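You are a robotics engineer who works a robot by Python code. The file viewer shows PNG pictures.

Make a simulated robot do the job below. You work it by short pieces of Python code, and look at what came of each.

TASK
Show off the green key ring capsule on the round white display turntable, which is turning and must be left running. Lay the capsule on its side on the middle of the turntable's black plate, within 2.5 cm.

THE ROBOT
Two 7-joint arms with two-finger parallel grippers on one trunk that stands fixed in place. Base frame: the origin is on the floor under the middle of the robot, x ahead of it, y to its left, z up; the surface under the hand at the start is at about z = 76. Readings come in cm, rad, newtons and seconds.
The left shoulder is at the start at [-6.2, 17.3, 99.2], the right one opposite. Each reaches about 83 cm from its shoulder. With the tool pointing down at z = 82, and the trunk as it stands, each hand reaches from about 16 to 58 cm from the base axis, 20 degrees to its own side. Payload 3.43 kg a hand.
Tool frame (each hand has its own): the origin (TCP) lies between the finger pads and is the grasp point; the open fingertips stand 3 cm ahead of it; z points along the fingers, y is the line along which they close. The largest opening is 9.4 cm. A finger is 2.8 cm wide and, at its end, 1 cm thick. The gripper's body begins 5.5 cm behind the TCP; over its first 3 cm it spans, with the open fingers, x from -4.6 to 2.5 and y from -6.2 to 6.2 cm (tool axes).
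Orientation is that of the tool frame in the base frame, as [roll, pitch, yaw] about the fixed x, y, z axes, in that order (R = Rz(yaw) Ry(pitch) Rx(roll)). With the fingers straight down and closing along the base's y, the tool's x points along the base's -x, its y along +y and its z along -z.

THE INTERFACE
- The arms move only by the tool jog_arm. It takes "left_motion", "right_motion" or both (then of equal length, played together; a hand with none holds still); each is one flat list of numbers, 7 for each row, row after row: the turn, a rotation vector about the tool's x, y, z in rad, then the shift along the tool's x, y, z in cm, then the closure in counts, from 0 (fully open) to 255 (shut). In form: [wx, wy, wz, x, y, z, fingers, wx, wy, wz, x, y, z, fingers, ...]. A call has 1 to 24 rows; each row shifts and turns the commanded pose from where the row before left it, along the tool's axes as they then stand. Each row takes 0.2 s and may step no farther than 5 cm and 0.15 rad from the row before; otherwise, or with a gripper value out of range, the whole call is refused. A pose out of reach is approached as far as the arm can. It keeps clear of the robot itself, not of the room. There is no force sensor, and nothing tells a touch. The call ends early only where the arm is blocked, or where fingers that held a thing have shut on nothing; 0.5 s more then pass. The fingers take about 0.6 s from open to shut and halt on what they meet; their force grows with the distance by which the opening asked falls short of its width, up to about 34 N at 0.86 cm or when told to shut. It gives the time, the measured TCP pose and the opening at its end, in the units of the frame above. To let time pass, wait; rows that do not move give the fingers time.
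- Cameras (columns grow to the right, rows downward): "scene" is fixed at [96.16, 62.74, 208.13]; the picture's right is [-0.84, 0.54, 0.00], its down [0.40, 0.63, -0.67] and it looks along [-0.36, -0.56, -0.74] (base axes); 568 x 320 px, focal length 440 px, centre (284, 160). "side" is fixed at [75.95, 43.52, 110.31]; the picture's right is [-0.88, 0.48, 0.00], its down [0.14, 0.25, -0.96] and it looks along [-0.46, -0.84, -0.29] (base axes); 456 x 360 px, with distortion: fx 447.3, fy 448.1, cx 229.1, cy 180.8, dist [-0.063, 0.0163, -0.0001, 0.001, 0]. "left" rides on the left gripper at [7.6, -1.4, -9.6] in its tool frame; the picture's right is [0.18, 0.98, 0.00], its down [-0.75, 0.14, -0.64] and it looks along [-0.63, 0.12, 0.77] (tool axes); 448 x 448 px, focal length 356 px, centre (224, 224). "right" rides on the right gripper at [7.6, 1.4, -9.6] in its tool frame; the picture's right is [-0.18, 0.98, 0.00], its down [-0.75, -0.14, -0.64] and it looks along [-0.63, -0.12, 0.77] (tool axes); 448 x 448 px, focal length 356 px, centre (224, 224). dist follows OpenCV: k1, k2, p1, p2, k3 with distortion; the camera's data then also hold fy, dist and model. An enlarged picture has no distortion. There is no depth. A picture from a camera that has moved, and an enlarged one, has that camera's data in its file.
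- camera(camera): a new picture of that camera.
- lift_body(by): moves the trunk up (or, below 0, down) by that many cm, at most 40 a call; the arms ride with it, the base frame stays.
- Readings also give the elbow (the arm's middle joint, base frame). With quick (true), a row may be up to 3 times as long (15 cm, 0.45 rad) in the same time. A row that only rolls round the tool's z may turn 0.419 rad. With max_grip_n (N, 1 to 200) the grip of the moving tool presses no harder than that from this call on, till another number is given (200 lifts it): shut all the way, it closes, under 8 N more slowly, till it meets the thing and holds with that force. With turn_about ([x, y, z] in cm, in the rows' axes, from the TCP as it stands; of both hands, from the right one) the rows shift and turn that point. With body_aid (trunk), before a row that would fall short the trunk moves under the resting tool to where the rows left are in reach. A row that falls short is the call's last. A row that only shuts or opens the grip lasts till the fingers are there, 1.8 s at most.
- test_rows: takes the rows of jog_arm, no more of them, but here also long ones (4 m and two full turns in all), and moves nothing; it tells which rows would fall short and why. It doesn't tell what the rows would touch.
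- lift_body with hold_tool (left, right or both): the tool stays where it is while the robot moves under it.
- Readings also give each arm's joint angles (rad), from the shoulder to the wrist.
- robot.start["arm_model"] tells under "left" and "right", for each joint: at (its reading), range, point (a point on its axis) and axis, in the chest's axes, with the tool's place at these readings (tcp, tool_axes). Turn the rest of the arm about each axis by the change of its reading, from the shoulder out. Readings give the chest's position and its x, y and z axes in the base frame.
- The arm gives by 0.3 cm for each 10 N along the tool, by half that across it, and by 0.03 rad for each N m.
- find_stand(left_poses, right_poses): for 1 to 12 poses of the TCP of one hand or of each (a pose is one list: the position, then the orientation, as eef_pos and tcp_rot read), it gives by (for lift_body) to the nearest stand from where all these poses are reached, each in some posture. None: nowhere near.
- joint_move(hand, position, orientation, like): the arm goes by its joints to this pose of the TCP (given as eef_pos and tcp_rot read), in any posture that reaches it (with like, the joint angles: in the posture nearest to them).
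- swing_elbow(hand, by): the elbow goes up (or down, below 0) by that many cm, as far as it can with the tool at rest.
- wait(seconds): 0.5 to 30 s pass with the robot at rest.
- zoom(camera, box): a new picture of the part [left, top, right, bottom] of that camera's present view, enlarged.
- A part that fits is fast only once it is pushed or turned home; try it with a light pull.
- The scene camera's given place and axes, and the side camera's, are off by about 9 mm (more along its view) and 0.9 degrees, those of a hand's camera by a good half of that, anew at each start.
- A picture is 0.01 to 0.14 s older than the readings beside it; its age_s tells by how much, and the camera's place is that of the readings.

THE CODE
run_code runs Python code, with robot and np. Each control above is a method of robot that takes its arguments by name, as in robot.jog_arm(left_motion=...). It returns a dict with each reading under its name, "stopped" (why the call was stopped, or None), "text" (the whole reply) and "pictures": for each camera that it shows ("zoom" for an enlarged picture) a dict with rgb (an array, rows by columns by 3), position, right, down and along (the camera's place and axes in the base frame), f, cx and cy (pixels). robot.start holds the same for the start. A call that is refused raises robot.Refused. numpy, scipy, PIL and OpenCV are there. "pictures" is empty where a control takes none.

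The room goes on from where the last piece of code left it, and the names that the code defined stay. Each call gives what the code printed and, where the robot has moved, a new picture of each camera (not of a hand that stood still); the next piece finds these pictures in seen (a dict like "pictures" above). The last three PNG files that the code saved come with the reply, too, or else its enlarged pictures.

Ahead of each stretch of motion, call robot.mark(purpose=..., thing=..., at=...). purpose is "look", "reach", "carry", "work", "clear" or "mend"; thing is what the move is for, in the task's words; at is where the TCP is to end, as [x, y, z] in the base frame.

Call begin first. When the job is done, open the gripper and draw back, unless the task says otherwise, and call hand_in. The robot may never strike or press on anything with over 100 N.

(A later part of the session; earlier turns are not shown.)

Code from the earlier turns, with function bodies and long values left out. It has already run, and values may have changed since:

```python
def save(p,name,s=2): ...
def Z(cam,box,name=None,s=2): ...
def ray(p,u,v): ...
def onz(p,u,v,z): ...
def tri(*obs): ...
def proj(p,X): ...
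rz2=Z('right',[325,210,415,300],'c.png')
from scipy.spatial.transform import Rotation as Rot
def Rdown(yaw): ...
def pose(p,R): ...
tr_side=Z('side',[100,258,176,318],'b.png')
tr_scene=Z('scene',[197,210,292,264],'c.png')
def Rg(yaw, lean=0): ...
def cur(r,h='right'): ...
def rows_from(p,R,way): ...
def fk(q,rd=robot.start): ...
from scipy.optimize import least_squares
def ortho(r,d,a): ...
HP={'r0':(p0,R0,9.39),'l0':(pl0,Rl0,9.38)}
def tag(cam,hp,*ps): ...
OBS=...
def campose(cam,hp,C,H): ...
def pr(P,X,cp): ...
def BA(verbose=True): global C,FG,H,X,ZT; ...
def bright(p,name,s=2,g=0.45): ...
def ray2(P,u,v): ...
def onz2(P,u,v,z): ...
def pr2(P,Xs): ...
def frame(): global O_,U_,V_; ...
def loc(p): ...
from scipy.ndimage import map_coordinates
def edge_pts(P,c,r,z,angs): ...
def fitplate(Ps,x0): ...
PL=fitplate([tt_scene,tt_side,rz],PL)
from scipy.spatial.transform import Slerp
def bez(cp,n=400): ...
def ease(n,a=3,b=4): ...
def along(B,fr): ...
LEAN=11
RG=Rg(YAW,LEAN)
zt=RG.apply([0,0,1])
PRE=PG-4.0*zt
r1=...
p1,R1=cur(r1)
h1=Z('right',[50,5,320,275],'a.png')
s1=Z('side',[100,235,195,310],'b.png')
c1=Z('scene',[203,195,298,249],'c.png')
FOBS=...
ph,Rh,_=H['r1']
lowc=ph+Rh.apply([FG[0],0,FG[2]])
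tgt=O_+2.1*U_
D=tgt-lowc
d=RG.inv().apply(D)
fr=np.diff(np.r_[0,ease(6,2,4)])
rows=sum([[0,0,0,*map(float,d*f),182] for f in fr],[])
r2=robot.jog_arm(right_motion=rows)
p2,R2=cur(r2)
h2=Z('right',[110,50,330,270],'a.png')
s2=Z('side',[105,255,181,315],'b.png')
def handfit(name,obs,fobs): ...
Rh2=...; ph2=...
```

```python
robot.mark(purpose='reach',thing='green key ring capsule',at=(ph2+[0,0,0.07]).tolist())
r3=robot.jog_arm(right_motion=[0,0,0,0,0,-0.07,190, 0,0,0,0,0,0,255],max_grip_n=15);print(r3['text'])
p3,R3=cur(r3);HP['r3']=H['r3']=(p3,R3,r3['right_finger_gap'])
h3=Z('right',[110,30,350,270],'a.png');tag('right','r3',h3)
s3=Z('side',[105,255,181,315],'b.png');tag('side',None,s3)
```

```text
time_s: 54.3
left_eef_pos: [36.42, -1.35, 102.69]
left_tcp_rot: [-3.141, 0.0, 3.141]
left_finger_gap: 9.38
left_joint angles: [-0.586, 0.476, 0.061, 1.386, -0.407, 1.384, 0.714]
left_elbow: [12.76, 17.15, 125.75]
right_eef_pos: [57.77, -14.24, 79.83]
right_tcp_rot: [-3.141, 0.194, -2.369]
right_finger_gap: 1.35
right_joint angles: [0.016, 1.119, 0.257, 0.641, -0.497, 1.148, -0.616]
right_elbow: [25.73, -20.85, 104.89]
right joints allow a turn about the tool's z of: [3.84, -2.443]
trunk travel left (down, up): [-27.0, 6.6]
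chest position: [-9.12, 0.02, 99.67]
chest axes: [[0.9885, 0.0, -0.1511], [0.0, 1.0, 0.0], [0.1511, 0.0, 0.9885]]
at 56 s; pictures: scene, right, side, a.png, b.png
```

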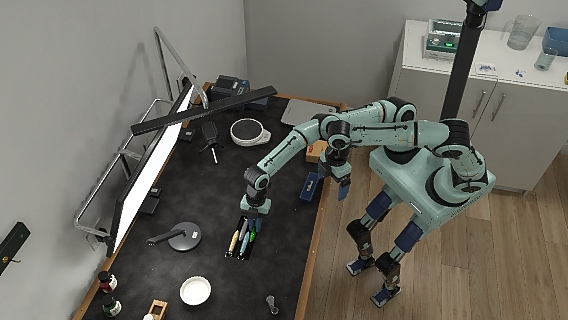

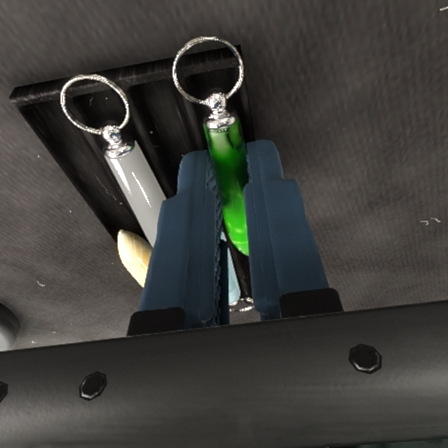

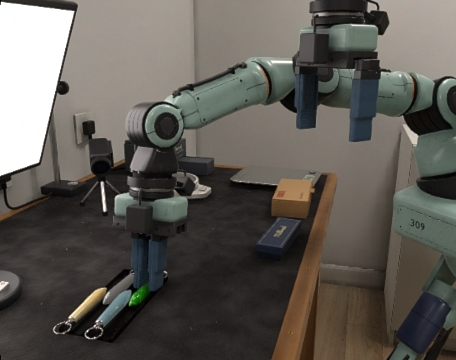

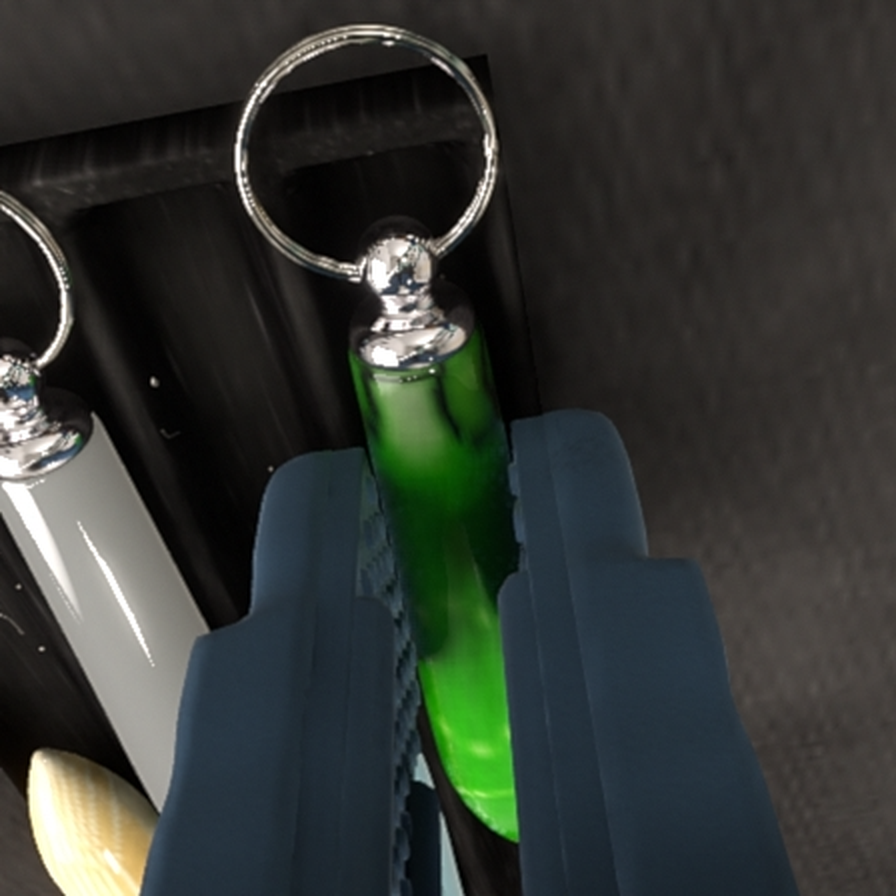

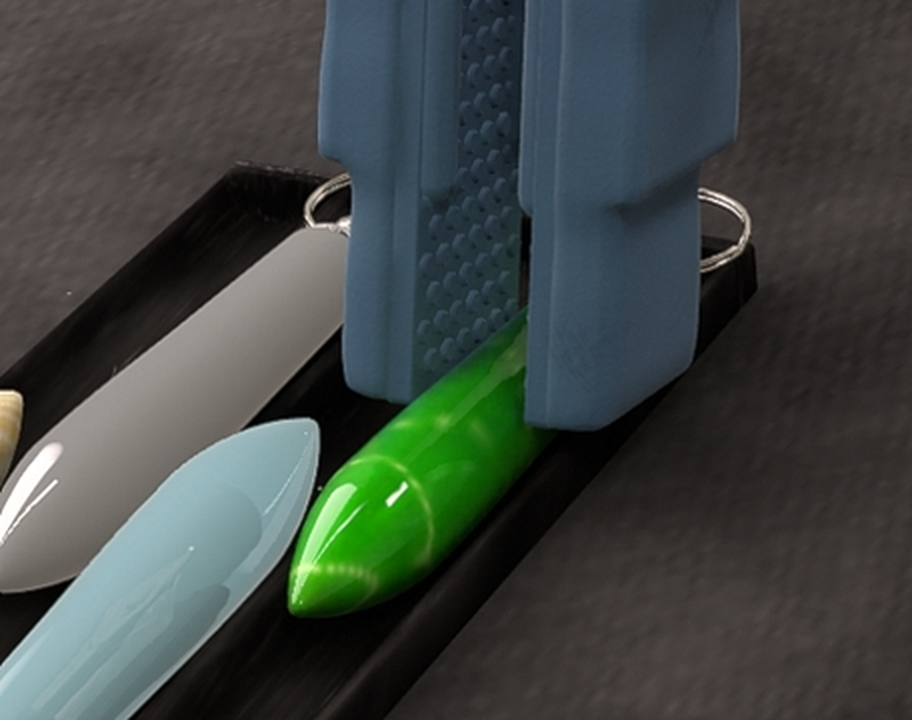

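```python
PC=PRE+D-0.07*zt   # commanded position
L=-0.5*U_+[0,0,3.5];d=RG.inv().apply(L)
fr=np.diff(np.r_[0,ease(5,3,2)])
robot.mark(purpose='carry',thing='green key ring capsule',at=(PC+L).tolist())
r4=robot.jog_arm(right_motion=sum([[0,0,0,*map(float,d*f),255] for f in fr],[]));print(r4['text'])
PC=PC+L
p4,R4=cur(r4);HP['r4']=H['r4']=(p4,R4,r4['right_finger_gap'])
h4=Z('right',[110,30,350,270],'a.png');tag('right','r4',h4)
s4=Z('side',[100,240,189,310],'b.png');tag('side',None,s4)
```

```text
time_s: 58.3
left_eef_pos: [36.43, -1.35, 102.69]
left_tcp_rot: [-3.141, 0.0, 3.141]
left_finger_gap: 9.38
left_joint angles: [-0.586, 0.476, 0.061, 1.386, -0.407, 1.384, 0.714]
left_elbow: [12.76, 17.15, 125.75]
right_eef_pos: [57.38, -14.67, 83.43]
right_tcp_rot: [-3.141, 0.194, -2.369]
right_finger_gap: 1.34
right_joint angles: [0.005, 1.047, 0.258, 0.674, -0.489, 1.19, -0.609]
right_elbow: [25.33, -21.0, 106.94]
right joints allow a turn about the tool's z of: [3.84, -2.443]
trunk travel left (down, up): [-27.0, 6.6]
chest position: [-9.12, 0.02, 99.67]
chest axes: [[0.9885, 0.0, -0.1512], [0.0, 1.0, 0.0], [0.1512, 0.0, 0.9885]]
at 60 s; pictures: scene, right, side, a.png, b.png
```

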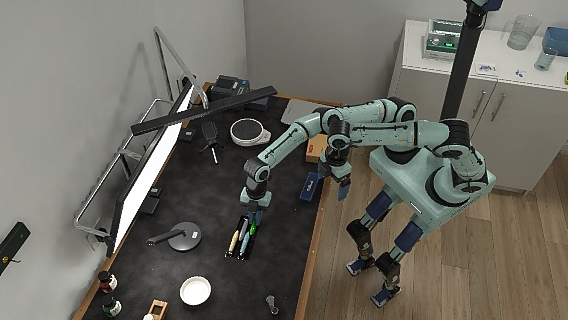

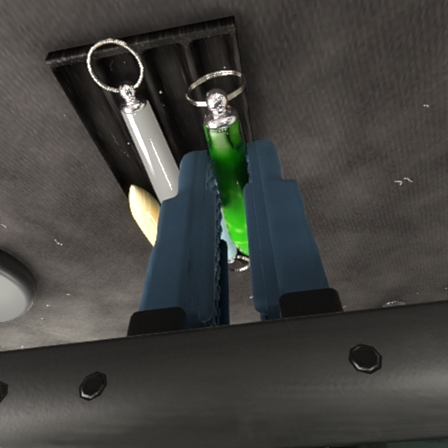

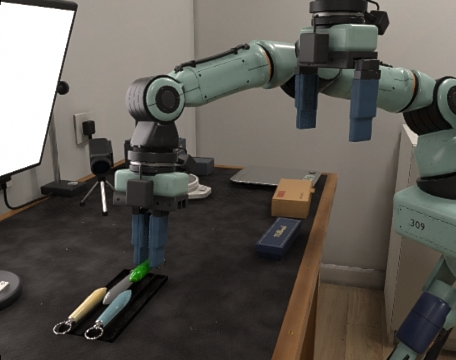

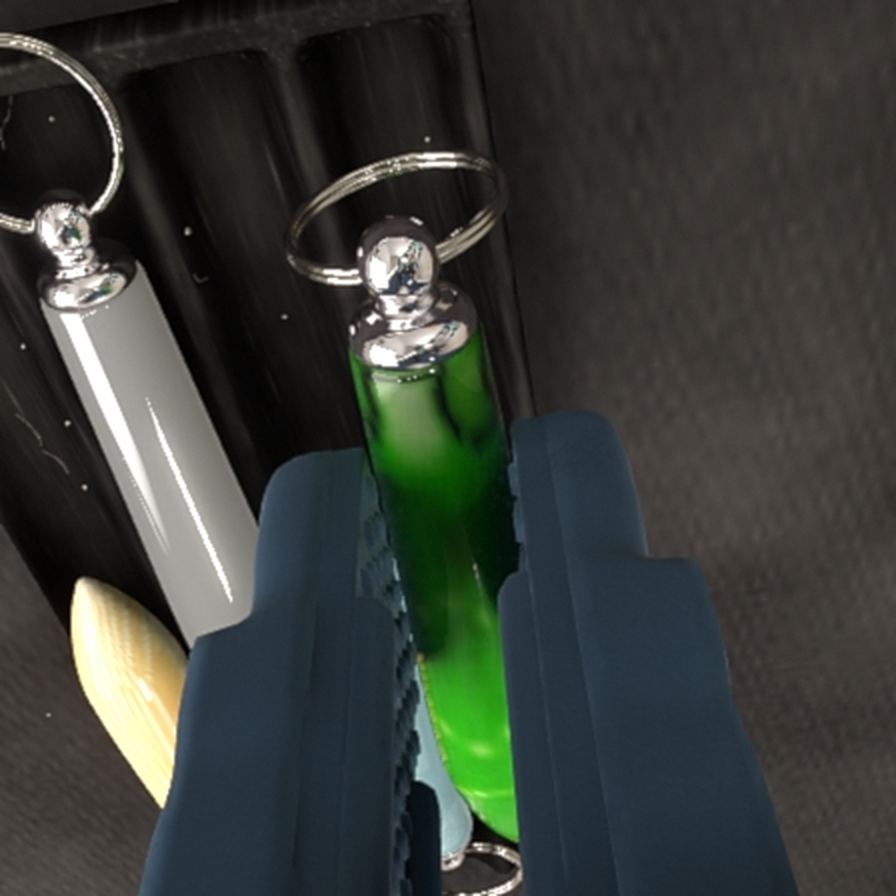

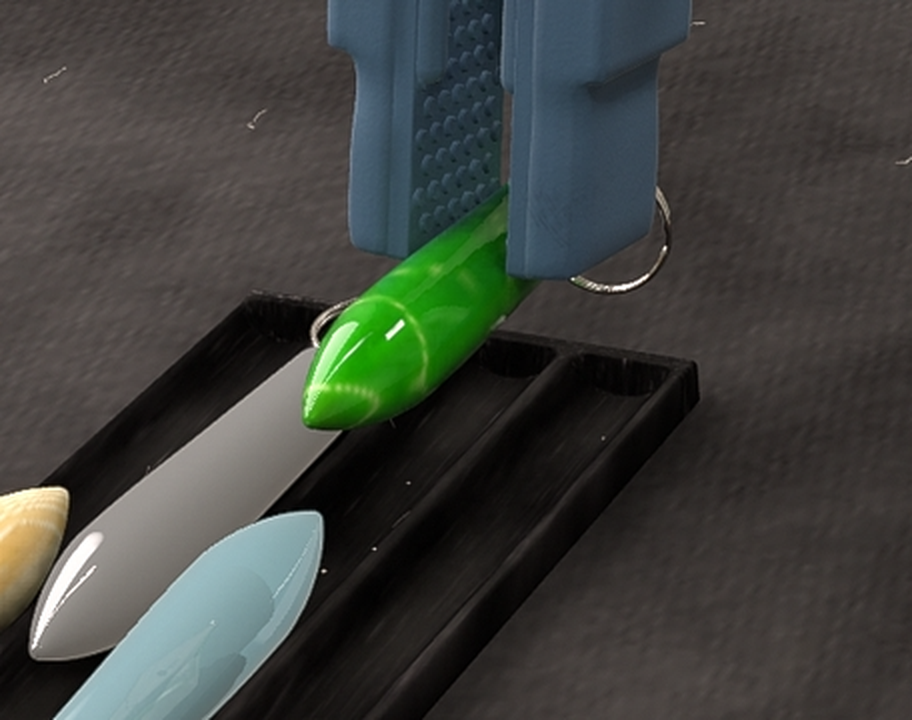

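```python
ph4,Rh4,_=handfit('r4',[('d13',h4,48,715)],[(-1,-1,s4,412,259),(-1,1,s4,506,274)])
def tri2(*obs):
    A=np.zeros((3,3));b=np.zeros(3);rs=[]
    for p,u,v in obs:
        o,d=ray2(p,u,v);M=np.eye(3)-np.outer(d,d);A+=M;b+=M@o;rs.append((o,d))
    Y=np.linalg.solve(A,b);return Y,[round(float(np.linalg.norm(np.cross(Y-o,d))),2) for o,d in rs]
def capfit(hp,hball,htip,stip,x0):
    def res(x):
        b,t=x[:3],x[3:];p,R,_=H[hp]
        bt=R.inv().apply(b-p);tt=R.inv().apply(t-p)
        return np.r_[(pr2(hball[0],b)-hball[1:])/2,(pr2(htip[0],t)-htip[1:])/np.array([8,3]),(pr2(stip[0],t)-stip[1:])/2,(np.linalg.norm(t-b)-8.99)/0.03,(bt[1]*0.65+tt[1]*0.35)/0.03,(bt[2]-2.75)/0.15]
    s=least_squares(res,x0);print(s.fun.round(1));return s.x[:3],s.x[3:]
print('at grasp',Rh2.inv().apply(X['gball']-ph2),Rh2.inv().apply(X['gtip']-ph2))
b4,t4=capfit('r4',(h4,398,265),(h4,523,842),(s4,305,423),np.r_[X['gball']+L,X['gtip']+L])
BT=Rh4.inv().apply(b4-ph4);TT=Rh4.inv().apply(t4-ph4);print(BT,TT,loc(b4),loc(t4))
for a in (40,50,60,70,80,90):
    q=b4+2.1*(-np.cos(np.radians(a))*U_-np.sin(np.radians(a))*np.array([0,0,1]));print(a,pr2(h4,q),pr2(s4,q))
tp_side=Z('side',[60,120,187,220],'a.png');tag('side',None,tp_side)
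tp_scene=Z('scene',[170,105,285,170],'b.png');tag('scene',None,tp_scene)
```

```text
[-0.784 -2.382 -1.216 -0.004  0.007  0.005] [  0.3 -11.7   2.5   2.    1.1   1.3  -6.5 -19.8 -10.1  -2.    3.4   2.7]
at grasp [ 3.35  -0.054  2.336] [-5.502  0.021  3.922]
[ 0.5 -0.2 -0.8  0.8  0.7  0.4 -0.1 -1.4 -0.7]
[ 3.267 -0.003  2.649] [-5.613 -0.116  4.024] [-2.637 -1.012 79.004] [ 6.341 -1.24  79.305]
40 [355.607  15.65 ] [650.791 203.125]
50 [361.964  32.671] [644.656 224.888]
60 [369.041  55.535] [637.269 245.098]
70 [376.579  83.108] [628.829 263.165]
80 [384.349 114.306] [619.569 278.543]
90 [392.153 148.133] [609.748 290.749]
at 63 s; pictures: a.png, b.png
```

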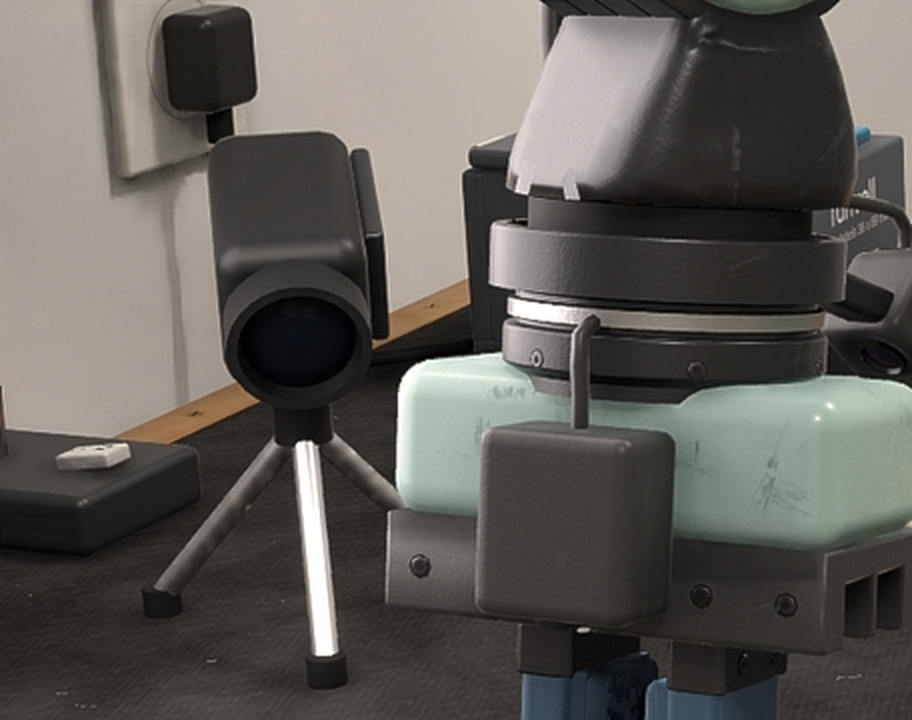

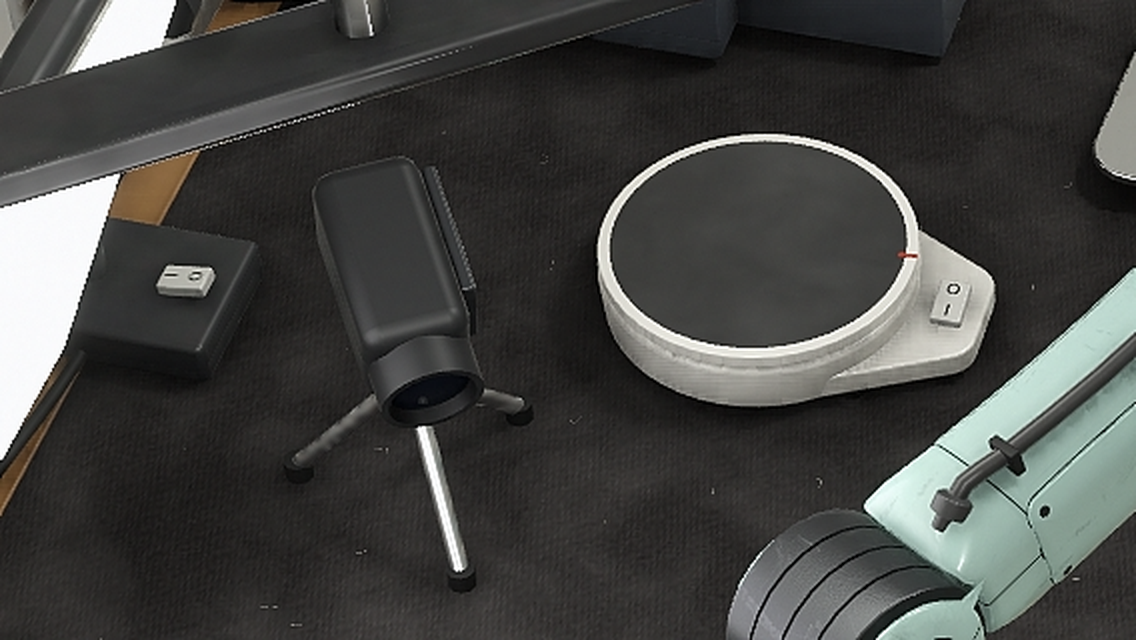

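```python
HP['r4']=((p4+PC+fk(r4['right_joint angles'],r4)[0])/3,R4,r4['right_finger_gap'])
ph4,Rh4,_=handfit('r4',[],[(-1,-1,s4,412,259),(-1,1,s4,506,274)]);print(ph4,PC)
def capfit(hp,hball,htip,stip,x0):
    def res(x):
        b,t=x[:3],x[3:];p,R,_=H[hp]
        bt=R.inv().apply(b-p);tt=R.inv().apply(t-p)
        return np.r_[(pr2(hball[0],b)-hball[1:])/2,(pr2(htip[0],t)-htip[1:])/np.array([8,3]),(pr2(stip[0],t)-stip[1:])/2,(np.linalg.norm(t-b)-8.99)/0.03,(bt[1]*0.65+tt[1]*0.35)/0.03,(bt[2]-2.35)/0.08]
    s=least_squares(res,x0);print(s.fun.round(1));return s.x[:3],s.x[3:]
b4,t4=capfit('r4',(h4,398,265),(h4,523,842),(s4,305,423),np.r_[X['gball']+L,X['gtip']+L])
BT=Rh4.inv().apply(b4-ph4);TT=Rh4.inv().apply(t4-ph4);print(BT,TT,loc(b4),loc(t4))
for a in (60,70,80,90,100):
    q=b4+2.1*(-np.cos(np.radians(a))*U_-np.sin(np.radians(a))*np.array([0,0,1]));print(a,pr2(h4,q),pr2(s4,q))
print('lens',tri2((tp_side,297,347),(tp_scene,433,398)))
print('rear top right',tri2((tp_side,360,150),(tp_scene,432,168)))
print('flap front top',tri2((tp_side,378,232),(tp_scene,470,289)))
print('foot',tri2((tp_side,326,671),(tp_scene,461,579)),onz2(tp_scene,520,415,76.5))
# body radius profile from the close hand picture
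img=h1['rgb'].astype(float);gm=img[...,1]-0.5*(img[...,0]+img[...,2])
ax=(X['gtip']-X['gball'])/np.linalg.norm(X['gtip']-X['gball'])
for s in np.arange(1.0,8.6,0.5):
    vv=np.linspace(-1.2,1.2,241);uv=pr2(h1,X['gball']+s*ax+vv[:,None]*V_)/2
    m=map_coordinates(gm,[uv[:,1]-.5,uv[:,0]-.5],order=1)>22
    print(s,round((vv[m].max()-vv[m].min())/2,2),round((vv[m].max()+vv[m].min())/2,2))
```

```text
[-0.04  -0.035  0.084  0.    -0.     0.   ] [-0.3  0.3  0.3 -0.1 -0.3 -0.3  0.7  0.  -0.   0. ]
[ 57.361 -14.65   83.523] [ 57.43  -14.597  83.427]
[ 0.2  0.3 -0.2 -0.6  0.2 -0.3  0.5 -0.3  0.7]
[3.351 0.01  2.407] [-5.513 -0.042  3.994] [-0.512  0.141 80.515] [ 8.492  0.016 80.667]
60 [368.934  50.903] [643.274 226.301]
70 [376.528  78.97 ] [634.527 245.003]
80 [384.324 110.741] [624.927 260.906]
90 [392.122 145.195] [614.744 273.51 ]
100 [399.757 181.414] [604.271 282.395]
lens (array([ 55.814, -49.727,  86.535]), [0.04, 0.04])
rear top right (array([ 51.685, -57.294,  90.765]), [0.06, 0.06])
flap front top (array([ 52.77 , -51.809,  89.254]), [0.06, 0.06])
foot (array([ 55.959, -49.113,  76.546]), [0.03, 0.03]) [ 49.738 -56.18   76.5  ]
1.0 0.64 -0.03
1.5 0.62 -0.04
2.0 0.7 -0.01
2.5 0.72 -0.01
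3.0 0.74 -0.01
3.5 0.75 -0.01
4.0 0.77 0.0
4.5 0.8 -0.0
5.0 0.82 0.01
5.5 0.84 -0.0
6.0 0.84 0.0
6.5 0.84 0.0
7.0 0.84 0.0
7.5 0.76 0.01
8.0 0.64 0.01
8.5 0.45 0.01
at 63 s; pictures: none, as the robot has not moved
```

```python
YP=-35;RP=Rg(YP,LEAN+1.3);UP=np.array([np.cos(np.radians(YP)),np.sin(np.radians(YP)),0])
axT=(TT-BT)/np.linalg.norm(TT-BT)
print('tilt',np.degrees(np.arcsin(RP.apply(axT)[2])))
PF=PL[:3]+[0,0,0.78+0.05]-RP.apply(BT+4.1*axT)
HOV=PF-2.4*UP+[0,0,2.4];print(PF,HOV)
n=19;fr=ease(n,4,5);Pw=along(bez([PC,PC+[-4,-7,6],HOV+[1.5,11,4],HOV]),fr)
sl=Slerp([0,1],Rot.concatenate([RG,RP]))
rows=rows_from(PC,RG,[(Pw[i],sl(fr[i]),255) for i in range(n)]);A=np.array(rows).reshape(-1,7)
print(np.linalg.norm(A[:,3:6],axis=1).max(),np.linalg.norm(A[:,:3],axis=1).max());print(Pw)
t=robot.test_rows(right_motion=rows)['text'];print(t)
if 'every row is in reach' in t:
    robot.mark(purpose='carry',thing='green key ring capsule',at=HOV.tolist())
    r5=robot.jog_arm(right_motion=rows);print(r5['text'])
    p5,R5=cur(r5);HP['r5']=H['r5']=((p5+HOV+fk(r5['right_joint angles'],r5)[0])/3,R5,r5['right_finger_gap'])
    h5=Z('right',[0,0,448,448],'a.png');tag('right','r5',h5)
    s5=Z('side',[132,145,212,208],'b.png');tag('side',None,s5)
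    c5=Z('scene',[205,100,300,154],'c.png');tag('scene',None,c5)
```

```text
tilt 2.14807610229201
[ 36.431 -56.298  83.449] [ 34.465 -54.921  85.849]
3.2238664864789963 0.09357218179815616
[[ 57.197 -14.996  83.751]
 [ 56.578 -16.005  84.44 ]
 [ 55.498 -17.674  85.321]
 [ 53.917 -20.029  86.239]
 [ 52.148 -22.62   86.978]
 [ 50.355 -25.243  87.528]
 [ 48.56  -27.889  87.932]
 [ 46.775 -30.559  88.214]
 [ 45.013 -33.254  88.388]
 [ 43.285 -35.974  88.461]
 [ 41.604 -38.724  88.436]
 [ 39.984 -41.509  88.309]
 [ 38.449 -44.334  88.071]
 [ 37.032 -47.206  87.705]
 [ 35.88  -49.896  87.228]
 [ 35.129 -52.036  86.734]
 [ 34.709 -53.597  86.293]
 [ 34.519 -54.561  85.977]
 [ 34.465 -54.921  85.849]]
every row is in reach
time_s: 69.4
left_eef_pos: [36.42, -1.35, 102.7]
left_tcp_rot: [-3.141, 0.0, 3.141]
left_finger_gap: 9.38
left_joint angles: [-0.586, 0.476, 0.061, 1.388, -0.407, 1.384, 0.714]
left_elbow: [12.76, 17.15, 125.75]
right_eef_pos: [34.39, -54.98, 85.91]
right_tcp_rot: [3.14, 0.213, 2.532]
right_finger_gap: 1.34
right_joint angles: [0.646, 0.414, -0.049, 1.431, -0.173, 0.75, -0.03]
right_elbow: [9.91, -36.33, 119.86]
right joints allow a turn about the tool's z of: [3.84, -3.316]
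trunk travel left (down, up): [-27.0, 6.6]
chest position: [-9.11, 0.02, 99.71]
chest axes: [[0.9885, 0.0, -0.1509], [0.0, 1.0, 0.0], [0.1509, 0.0, 0.9885]]
at 72 s; pictures: scene, right, side, a.png, b.png, c.png
```

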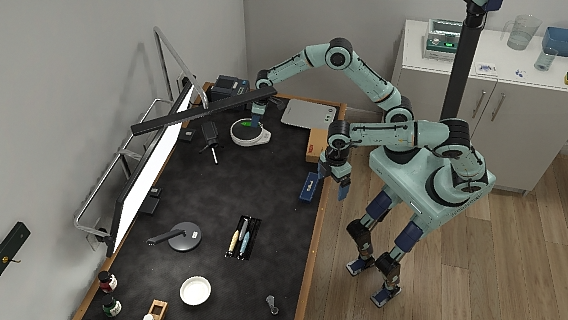

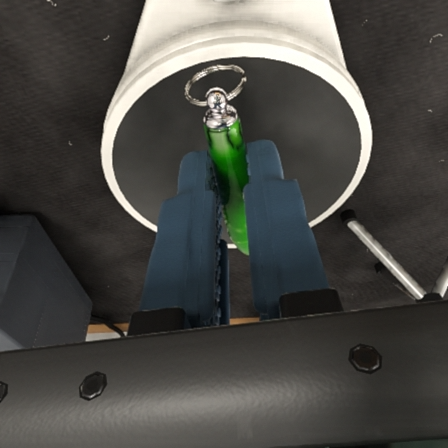

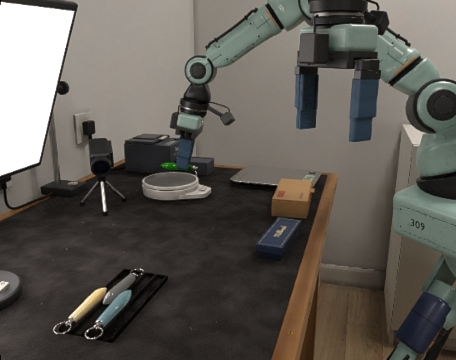

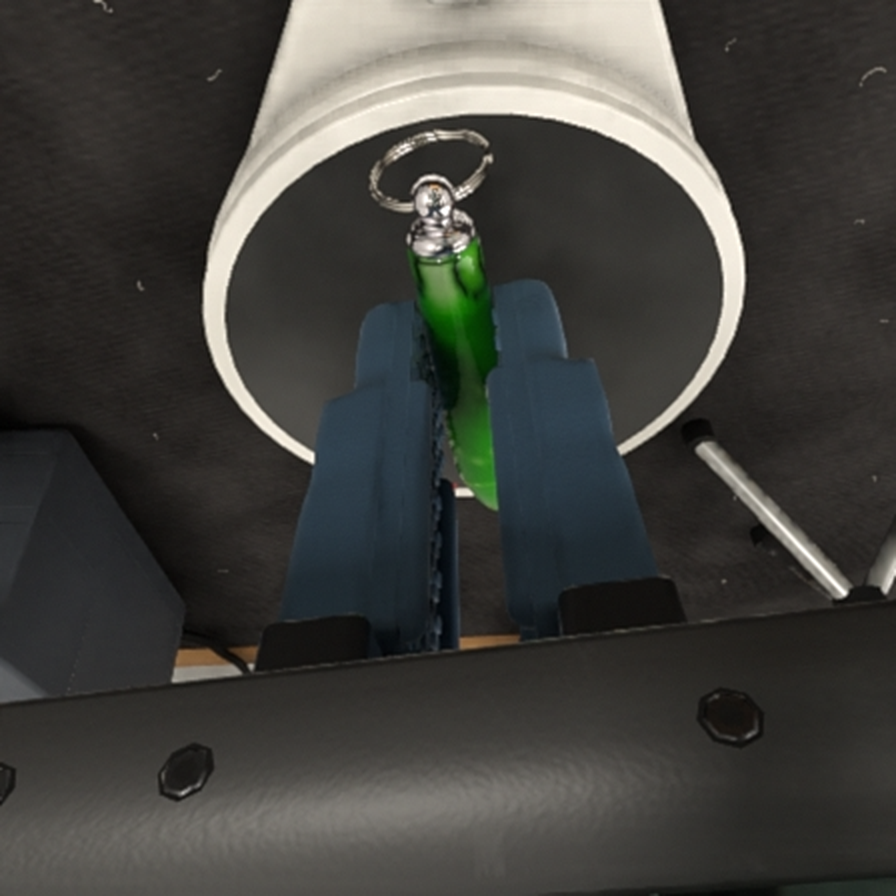

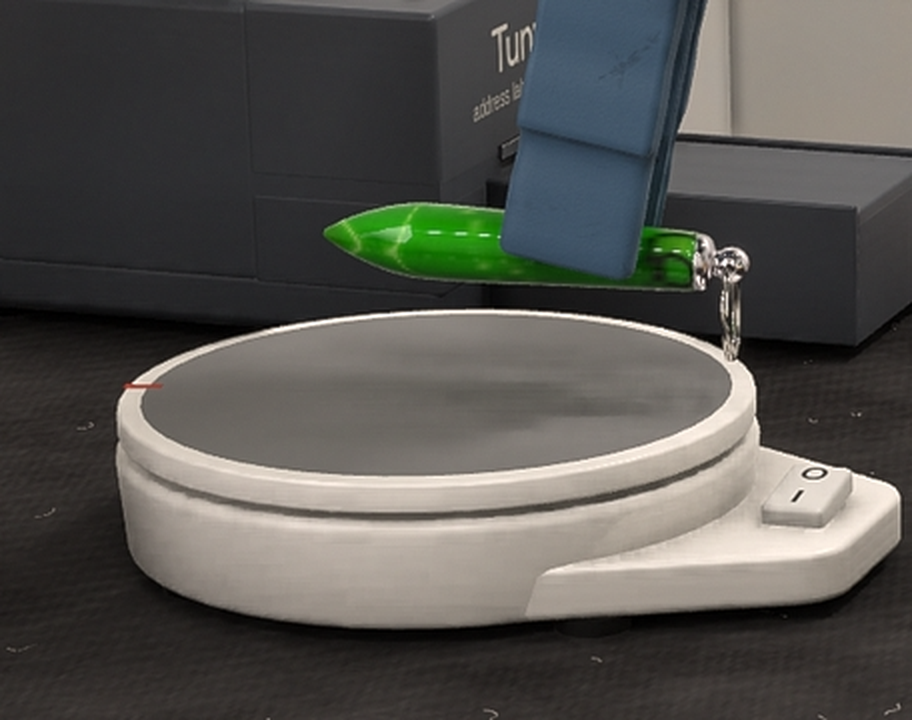

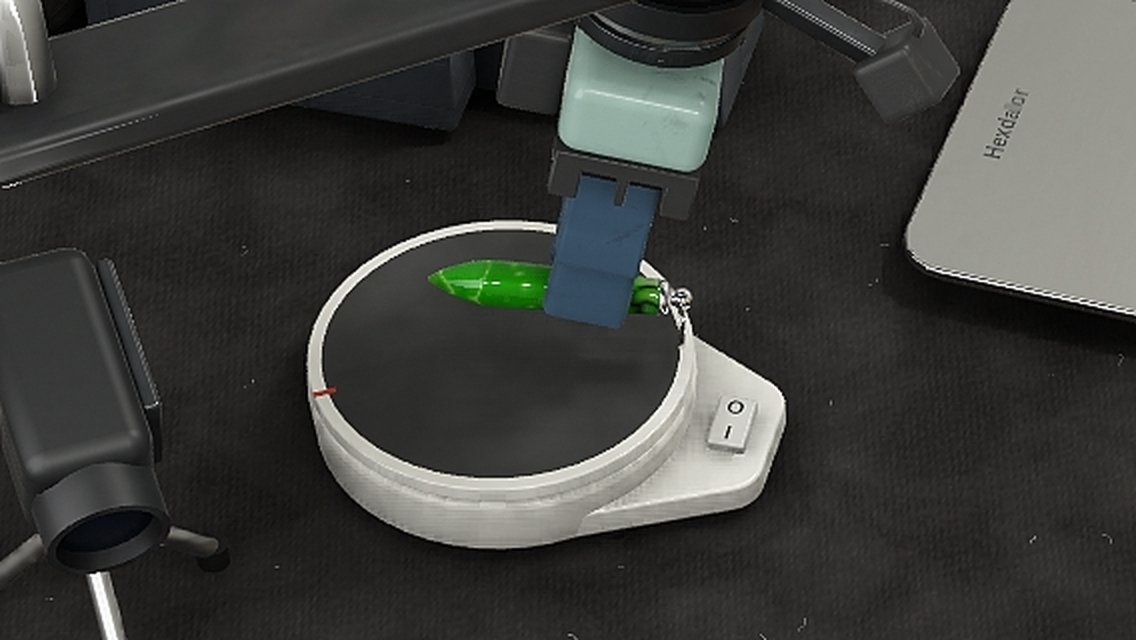

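```python
ph5,Rh5,_=H['r5']
print('pred',ph5+Rh5.apply(BT),ph5+Rh5.apply(TT))
b5=tri2((s5,732,265),(c5,681,298));t5=tri2((s5,323,233),(c5,427,279));print(b5,t5)
print(tri2((s5,732,265),(c5,681,298),(h5,433,201)))
print(pr2(s5,ph5+Rh5.apply(BT)),pr2(s5,ph5+Rh5.apply(TT)),pr2(h5,ph5+Rh5.apply(BT)))
PLa=fitplate([s5,c5],PL);PLb=fitplate([s5,c5,h5],PL)
# underside of the capsule in the vertical plane through its axis
nrm=np.cross([0,0,1],UP)
for u,v in [(420,279),(480,283),(560,286),(690,290),(731,360)]:
    o,d=ray2(s5,u,v);q=o+d*((b5[0]-o)@nrm)/(d@nrm);print(q)
import time
T=[]
for i in range(5):
    P=robot.zoom(camera='scene',box=[210,105,305,158])['pictures']['zoom'];tag('scene',None,P)
    a=P['rgb'].astype(int);m=(a[...,0]-a[...,1]>60)&(a[...,0]-a[...,2]>60);v,u=np.nonzero(m)
    q=onz2(P,2*u.mean()+1,2*v.mean()+1,PL[2])-PL[:3];print(np.degrees(np.arctan2(q[1],q[0])))
q=onz2(c5,324,393,PL[2])-PL[:3];print(np.degrees(np.arctan2(q[1],q[0])))
```

```text
pred [ 32.162 -53.355  82.813] [ 39.512 -58.548  83.135]
(array([ 32.215, -53.374,  82.703]), [0.02, 0.02]) (array([ 39.584, -58.385,  83.203]), [0.03, 0.03])
(array([ 32.203, -53.395,  82.69 ]), [0.02, 0.03, 0.0])
[733.378 260.104] [322.415 234.256] [433.383 202.3  ]
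[59, 54] [ 37.541 -57.134  79.704   6.377] 0.011855043891397798
[59, 54, 46] [ 37.528 -57.163  79.692   6.371] 0.017145236687437837
[ 37.8   -57.285  82.208]
[ 36.72  -56.528  82.156]
[ 35.282 -55.521  82.137]
[ 32.954 -53.892  82.127]
[ 32.251 -53.399  80.591]
47.06806851349406
58.37202290707519
71.16386932945767
83.25744866624795
96.175573840332
-12.619205133268522
at 76 s; pictures: 075_zoom.png, 076_zoom.png, 077_zoom.png
```

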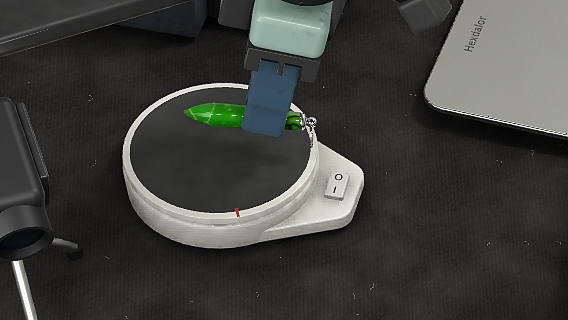

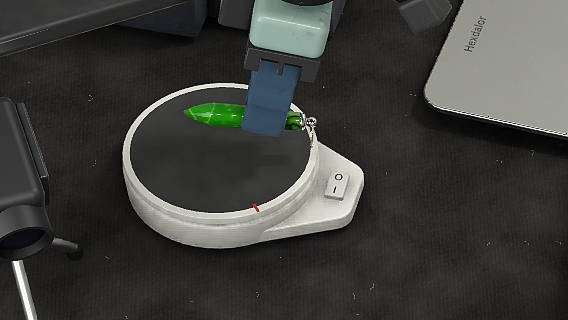

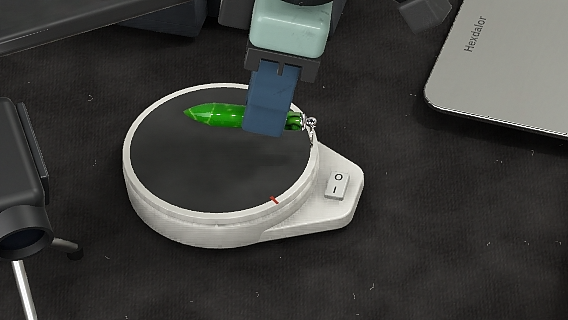

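```python
b_=tri2((s5,732,265),(c5,681,298),(h5,433,201))[0];t_=t5[0]
mid=b_+4.1*(t_-b_)/np.linalg.norm(t_-b_)
dxy=np.r_[PLb[:2]-mid[:2],0];print(dxy)
prof=[(0.05,0.2),(0.2,0.6),(0.43,0.98),(0.67,1.33),(0.86,1.75),(0.96,2.12),(1,2.33),(1,2.39)]
way=[]
for i,(f,dz) in enumerate(prof):
    Q=Rg(YP,LEAN+1.3-0.6*f)
    way.append((mid+(Q*RP.inv()).apply(HOV-mid)+dxy*f-[0,0,dz],Q,255))
PE,RE,_=way[-1]
rows=rows_from(HOV,RP,way)
END=np.array([30.5,-48,98.]);n=9;fr=ease(n,2,4)
Pw=along(bez([PE,PE+[0,0,8],END]),fr)
rows2=[0,0,0,0,0,0,100]+rows_from(PE,RE,[(Pw[i],RE,max(0,100-25*i)) for i in range(n)])
tt=robot.test_rows(right_motion=rows+rows2)['text'];print(tt,PE,Pw)
if 'every row is in reach' in tt:
    robot.mark(purpose='carry',thing='green key ring capsule',at=PE.tolist())
    r6=robot.jog_arm(right_motion=rows)
    if r6['stopped'] is None:
        robot.mark(purpose='clear',thing='green key ring capsule',at=END.tolist())
        r7=robot.jog_arm(right_motion=rows2);print(r7['text'])
    print(r6['stopped'],r6['right_eef_pos'],r6['right_finger_gap'],r6['time_s'])
    s7=Z('side',[132,145,212,208],'a.png');tag('side',None,s7)
    c7=Z('scene',[205,100,300,154],'b.png');tag('scene',None,c7)
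```

```text
[ 1.934 -1.476  0.   ]
every row is in reach [ 36.424 -56.415  83.473] [[ 36.399 -56.38   84.505]
 [ 36.13  -55.997  86.966]
 [ 35.464 -55.051  89.676]
 [ 34.503 -53.686  92.107]
 [ 33.338 -52.031  94.254]
 [ 32.171 -50.374  95.972]
 [ 31.28  -49.107  97.104]
 [ 30.715 -48.305  97.761]
 [ 30.5   -48.     98.   ]]
time_s: 83.3
left_eef_pos: [36.42, -1.35, 102.69]
left_tcp_rot: [-3.141, 0.0, 3.141]
left_finger_gap: 9.38
left_joint angles: [-0.586, 0.476, 0.061, 1.388, -0.407, 1.384, 0.714]
left_elbow: [12.76, 17.15, 125.75]
right_eef_pos: [30.49, -48.1, 98.01]
right_tcp_rot: [-3.141, 0.208, 2.531]
right_finger_gap: 9.37
right_joint angles: [0.517, 0.052, -0.038, 1.641, -0.253, 0.932, 0.103]
right_elbow: [2.5, -30.68, 127.51]
right joints allow a turn about the tool's z of: [2.793, -3.142]
trunk travel left (down, up): [-27.0, 6.6]
chest position: [-9.11, 0.02, 99.7]
chest axes: [[0.9885, 0.0, -0.1509], [0.0, 1.0, 0.0], [0.1509, 0.0, 0.9885]]
None [36.36, -56.36, 83.51] 1.34 80.1
at 85 s; pictures: scene, right, side, a.png, b.png
```

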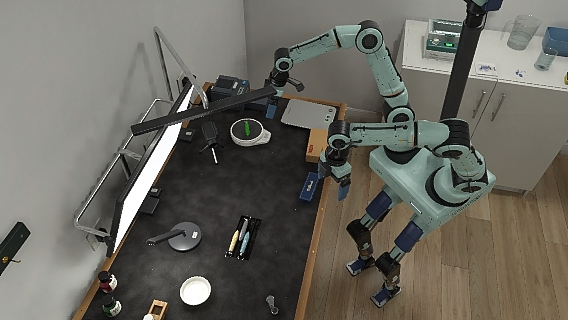

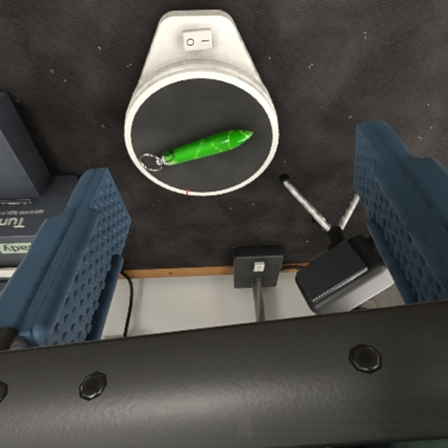

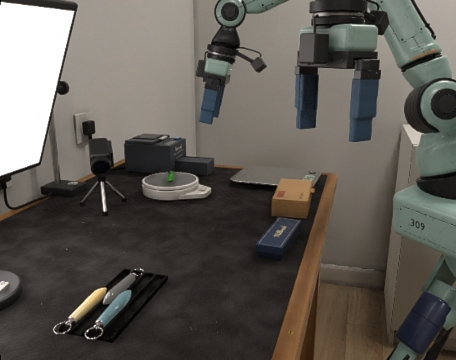

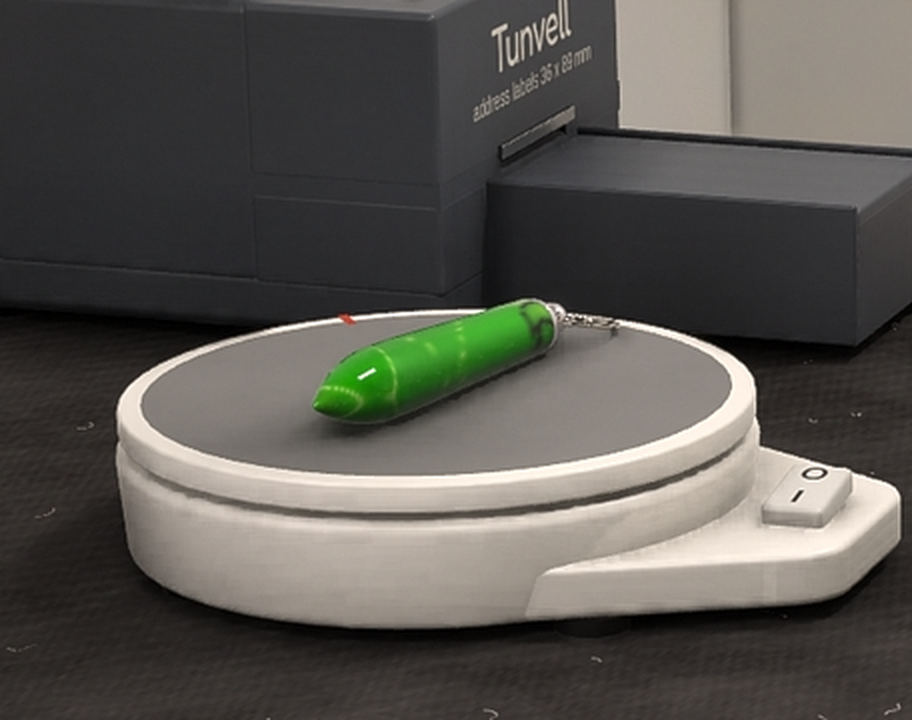

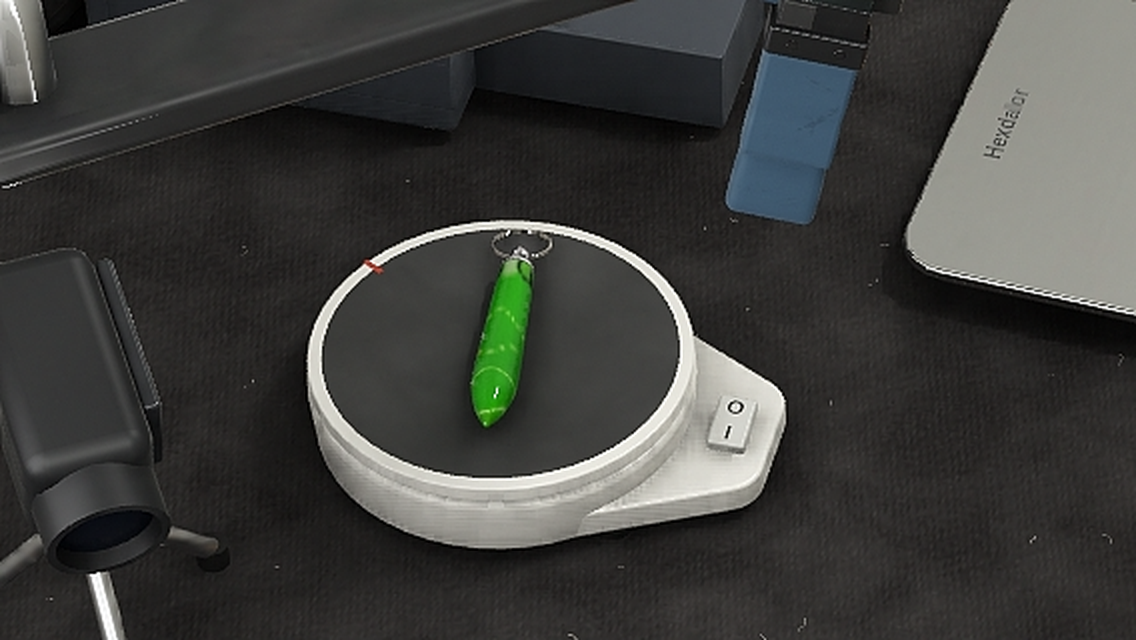

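```python
for i in range(4):
    P=robot.zoom(camera='scene',box=[205,100,300,154])['pictures']['zoom'];tag('scene',None,P)
    a=P['rgb'].astype(int);v,u=np.nonzero((a[...,0]-a[...,1]>60)&(a[...,0]-a[...,2]>60))
    q=onz2(P,2*u.mean()+1,2*v.mean()+1,PL[2])-PLb[:3];ang=np.arctan2(q[1],q[0])
    v,u=np.nonzero(a[...,1]-0.5*(a[...,0]+a[...,2])>35)
    g=onz2(P,2*u.mean()+1,2*v.mean()+1,PL[2]+0.8)-PLb[:3]
    print(round(np.degrees(ang),1),Rot.from_euler('z',-ang).apply(g)[:2],np.linalg.norm(g[:2]).round(2))
    if i<3: robot.wait(seconds=1.5)
_=Z('scene',[205,100,300,154],'a.png');_=Z('scene',[197,210,292,264],'b.png')
```

```text
41.5 [-0.364  0.357] 0.51
97.2 [-0.456  0.393] 0.6
156.9 [-0.47   0.313] 0.56
-144.5 [-0.479  0.278] 0.55
at 98 s; pictures: scene, side, a.png, b.png
```

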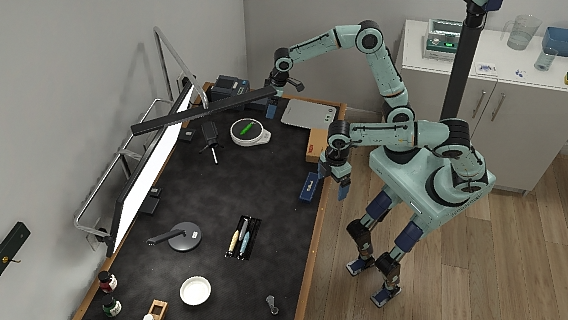

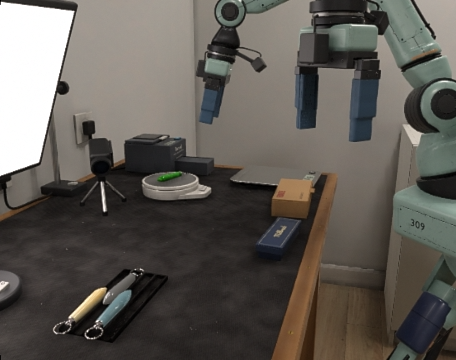

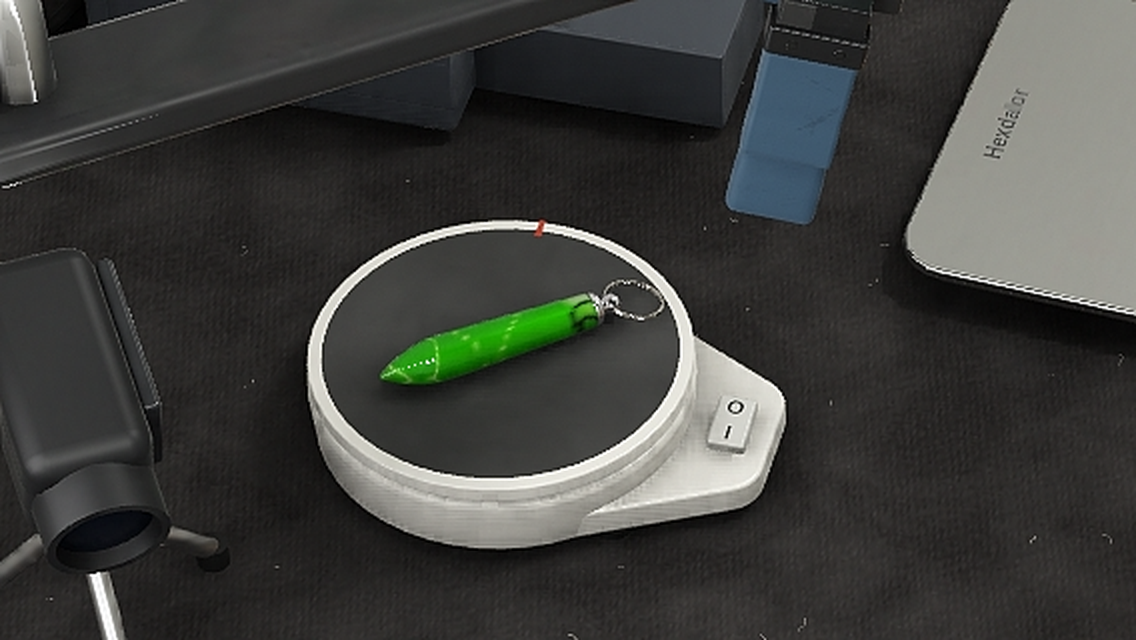

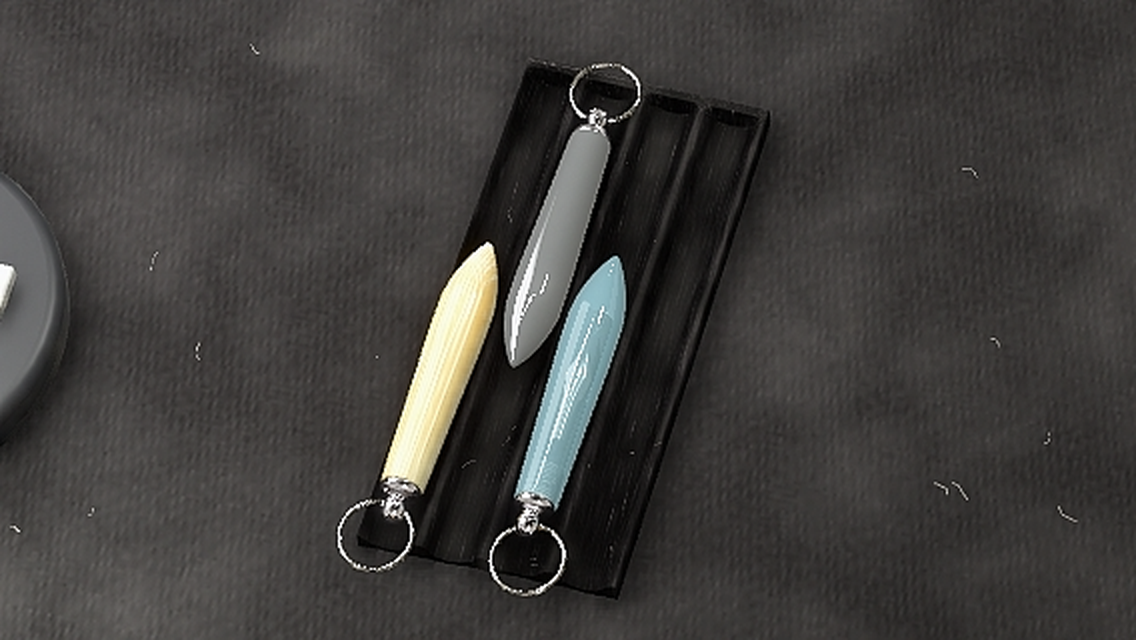

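Request:
hand_in()

```text
Handed in.
```

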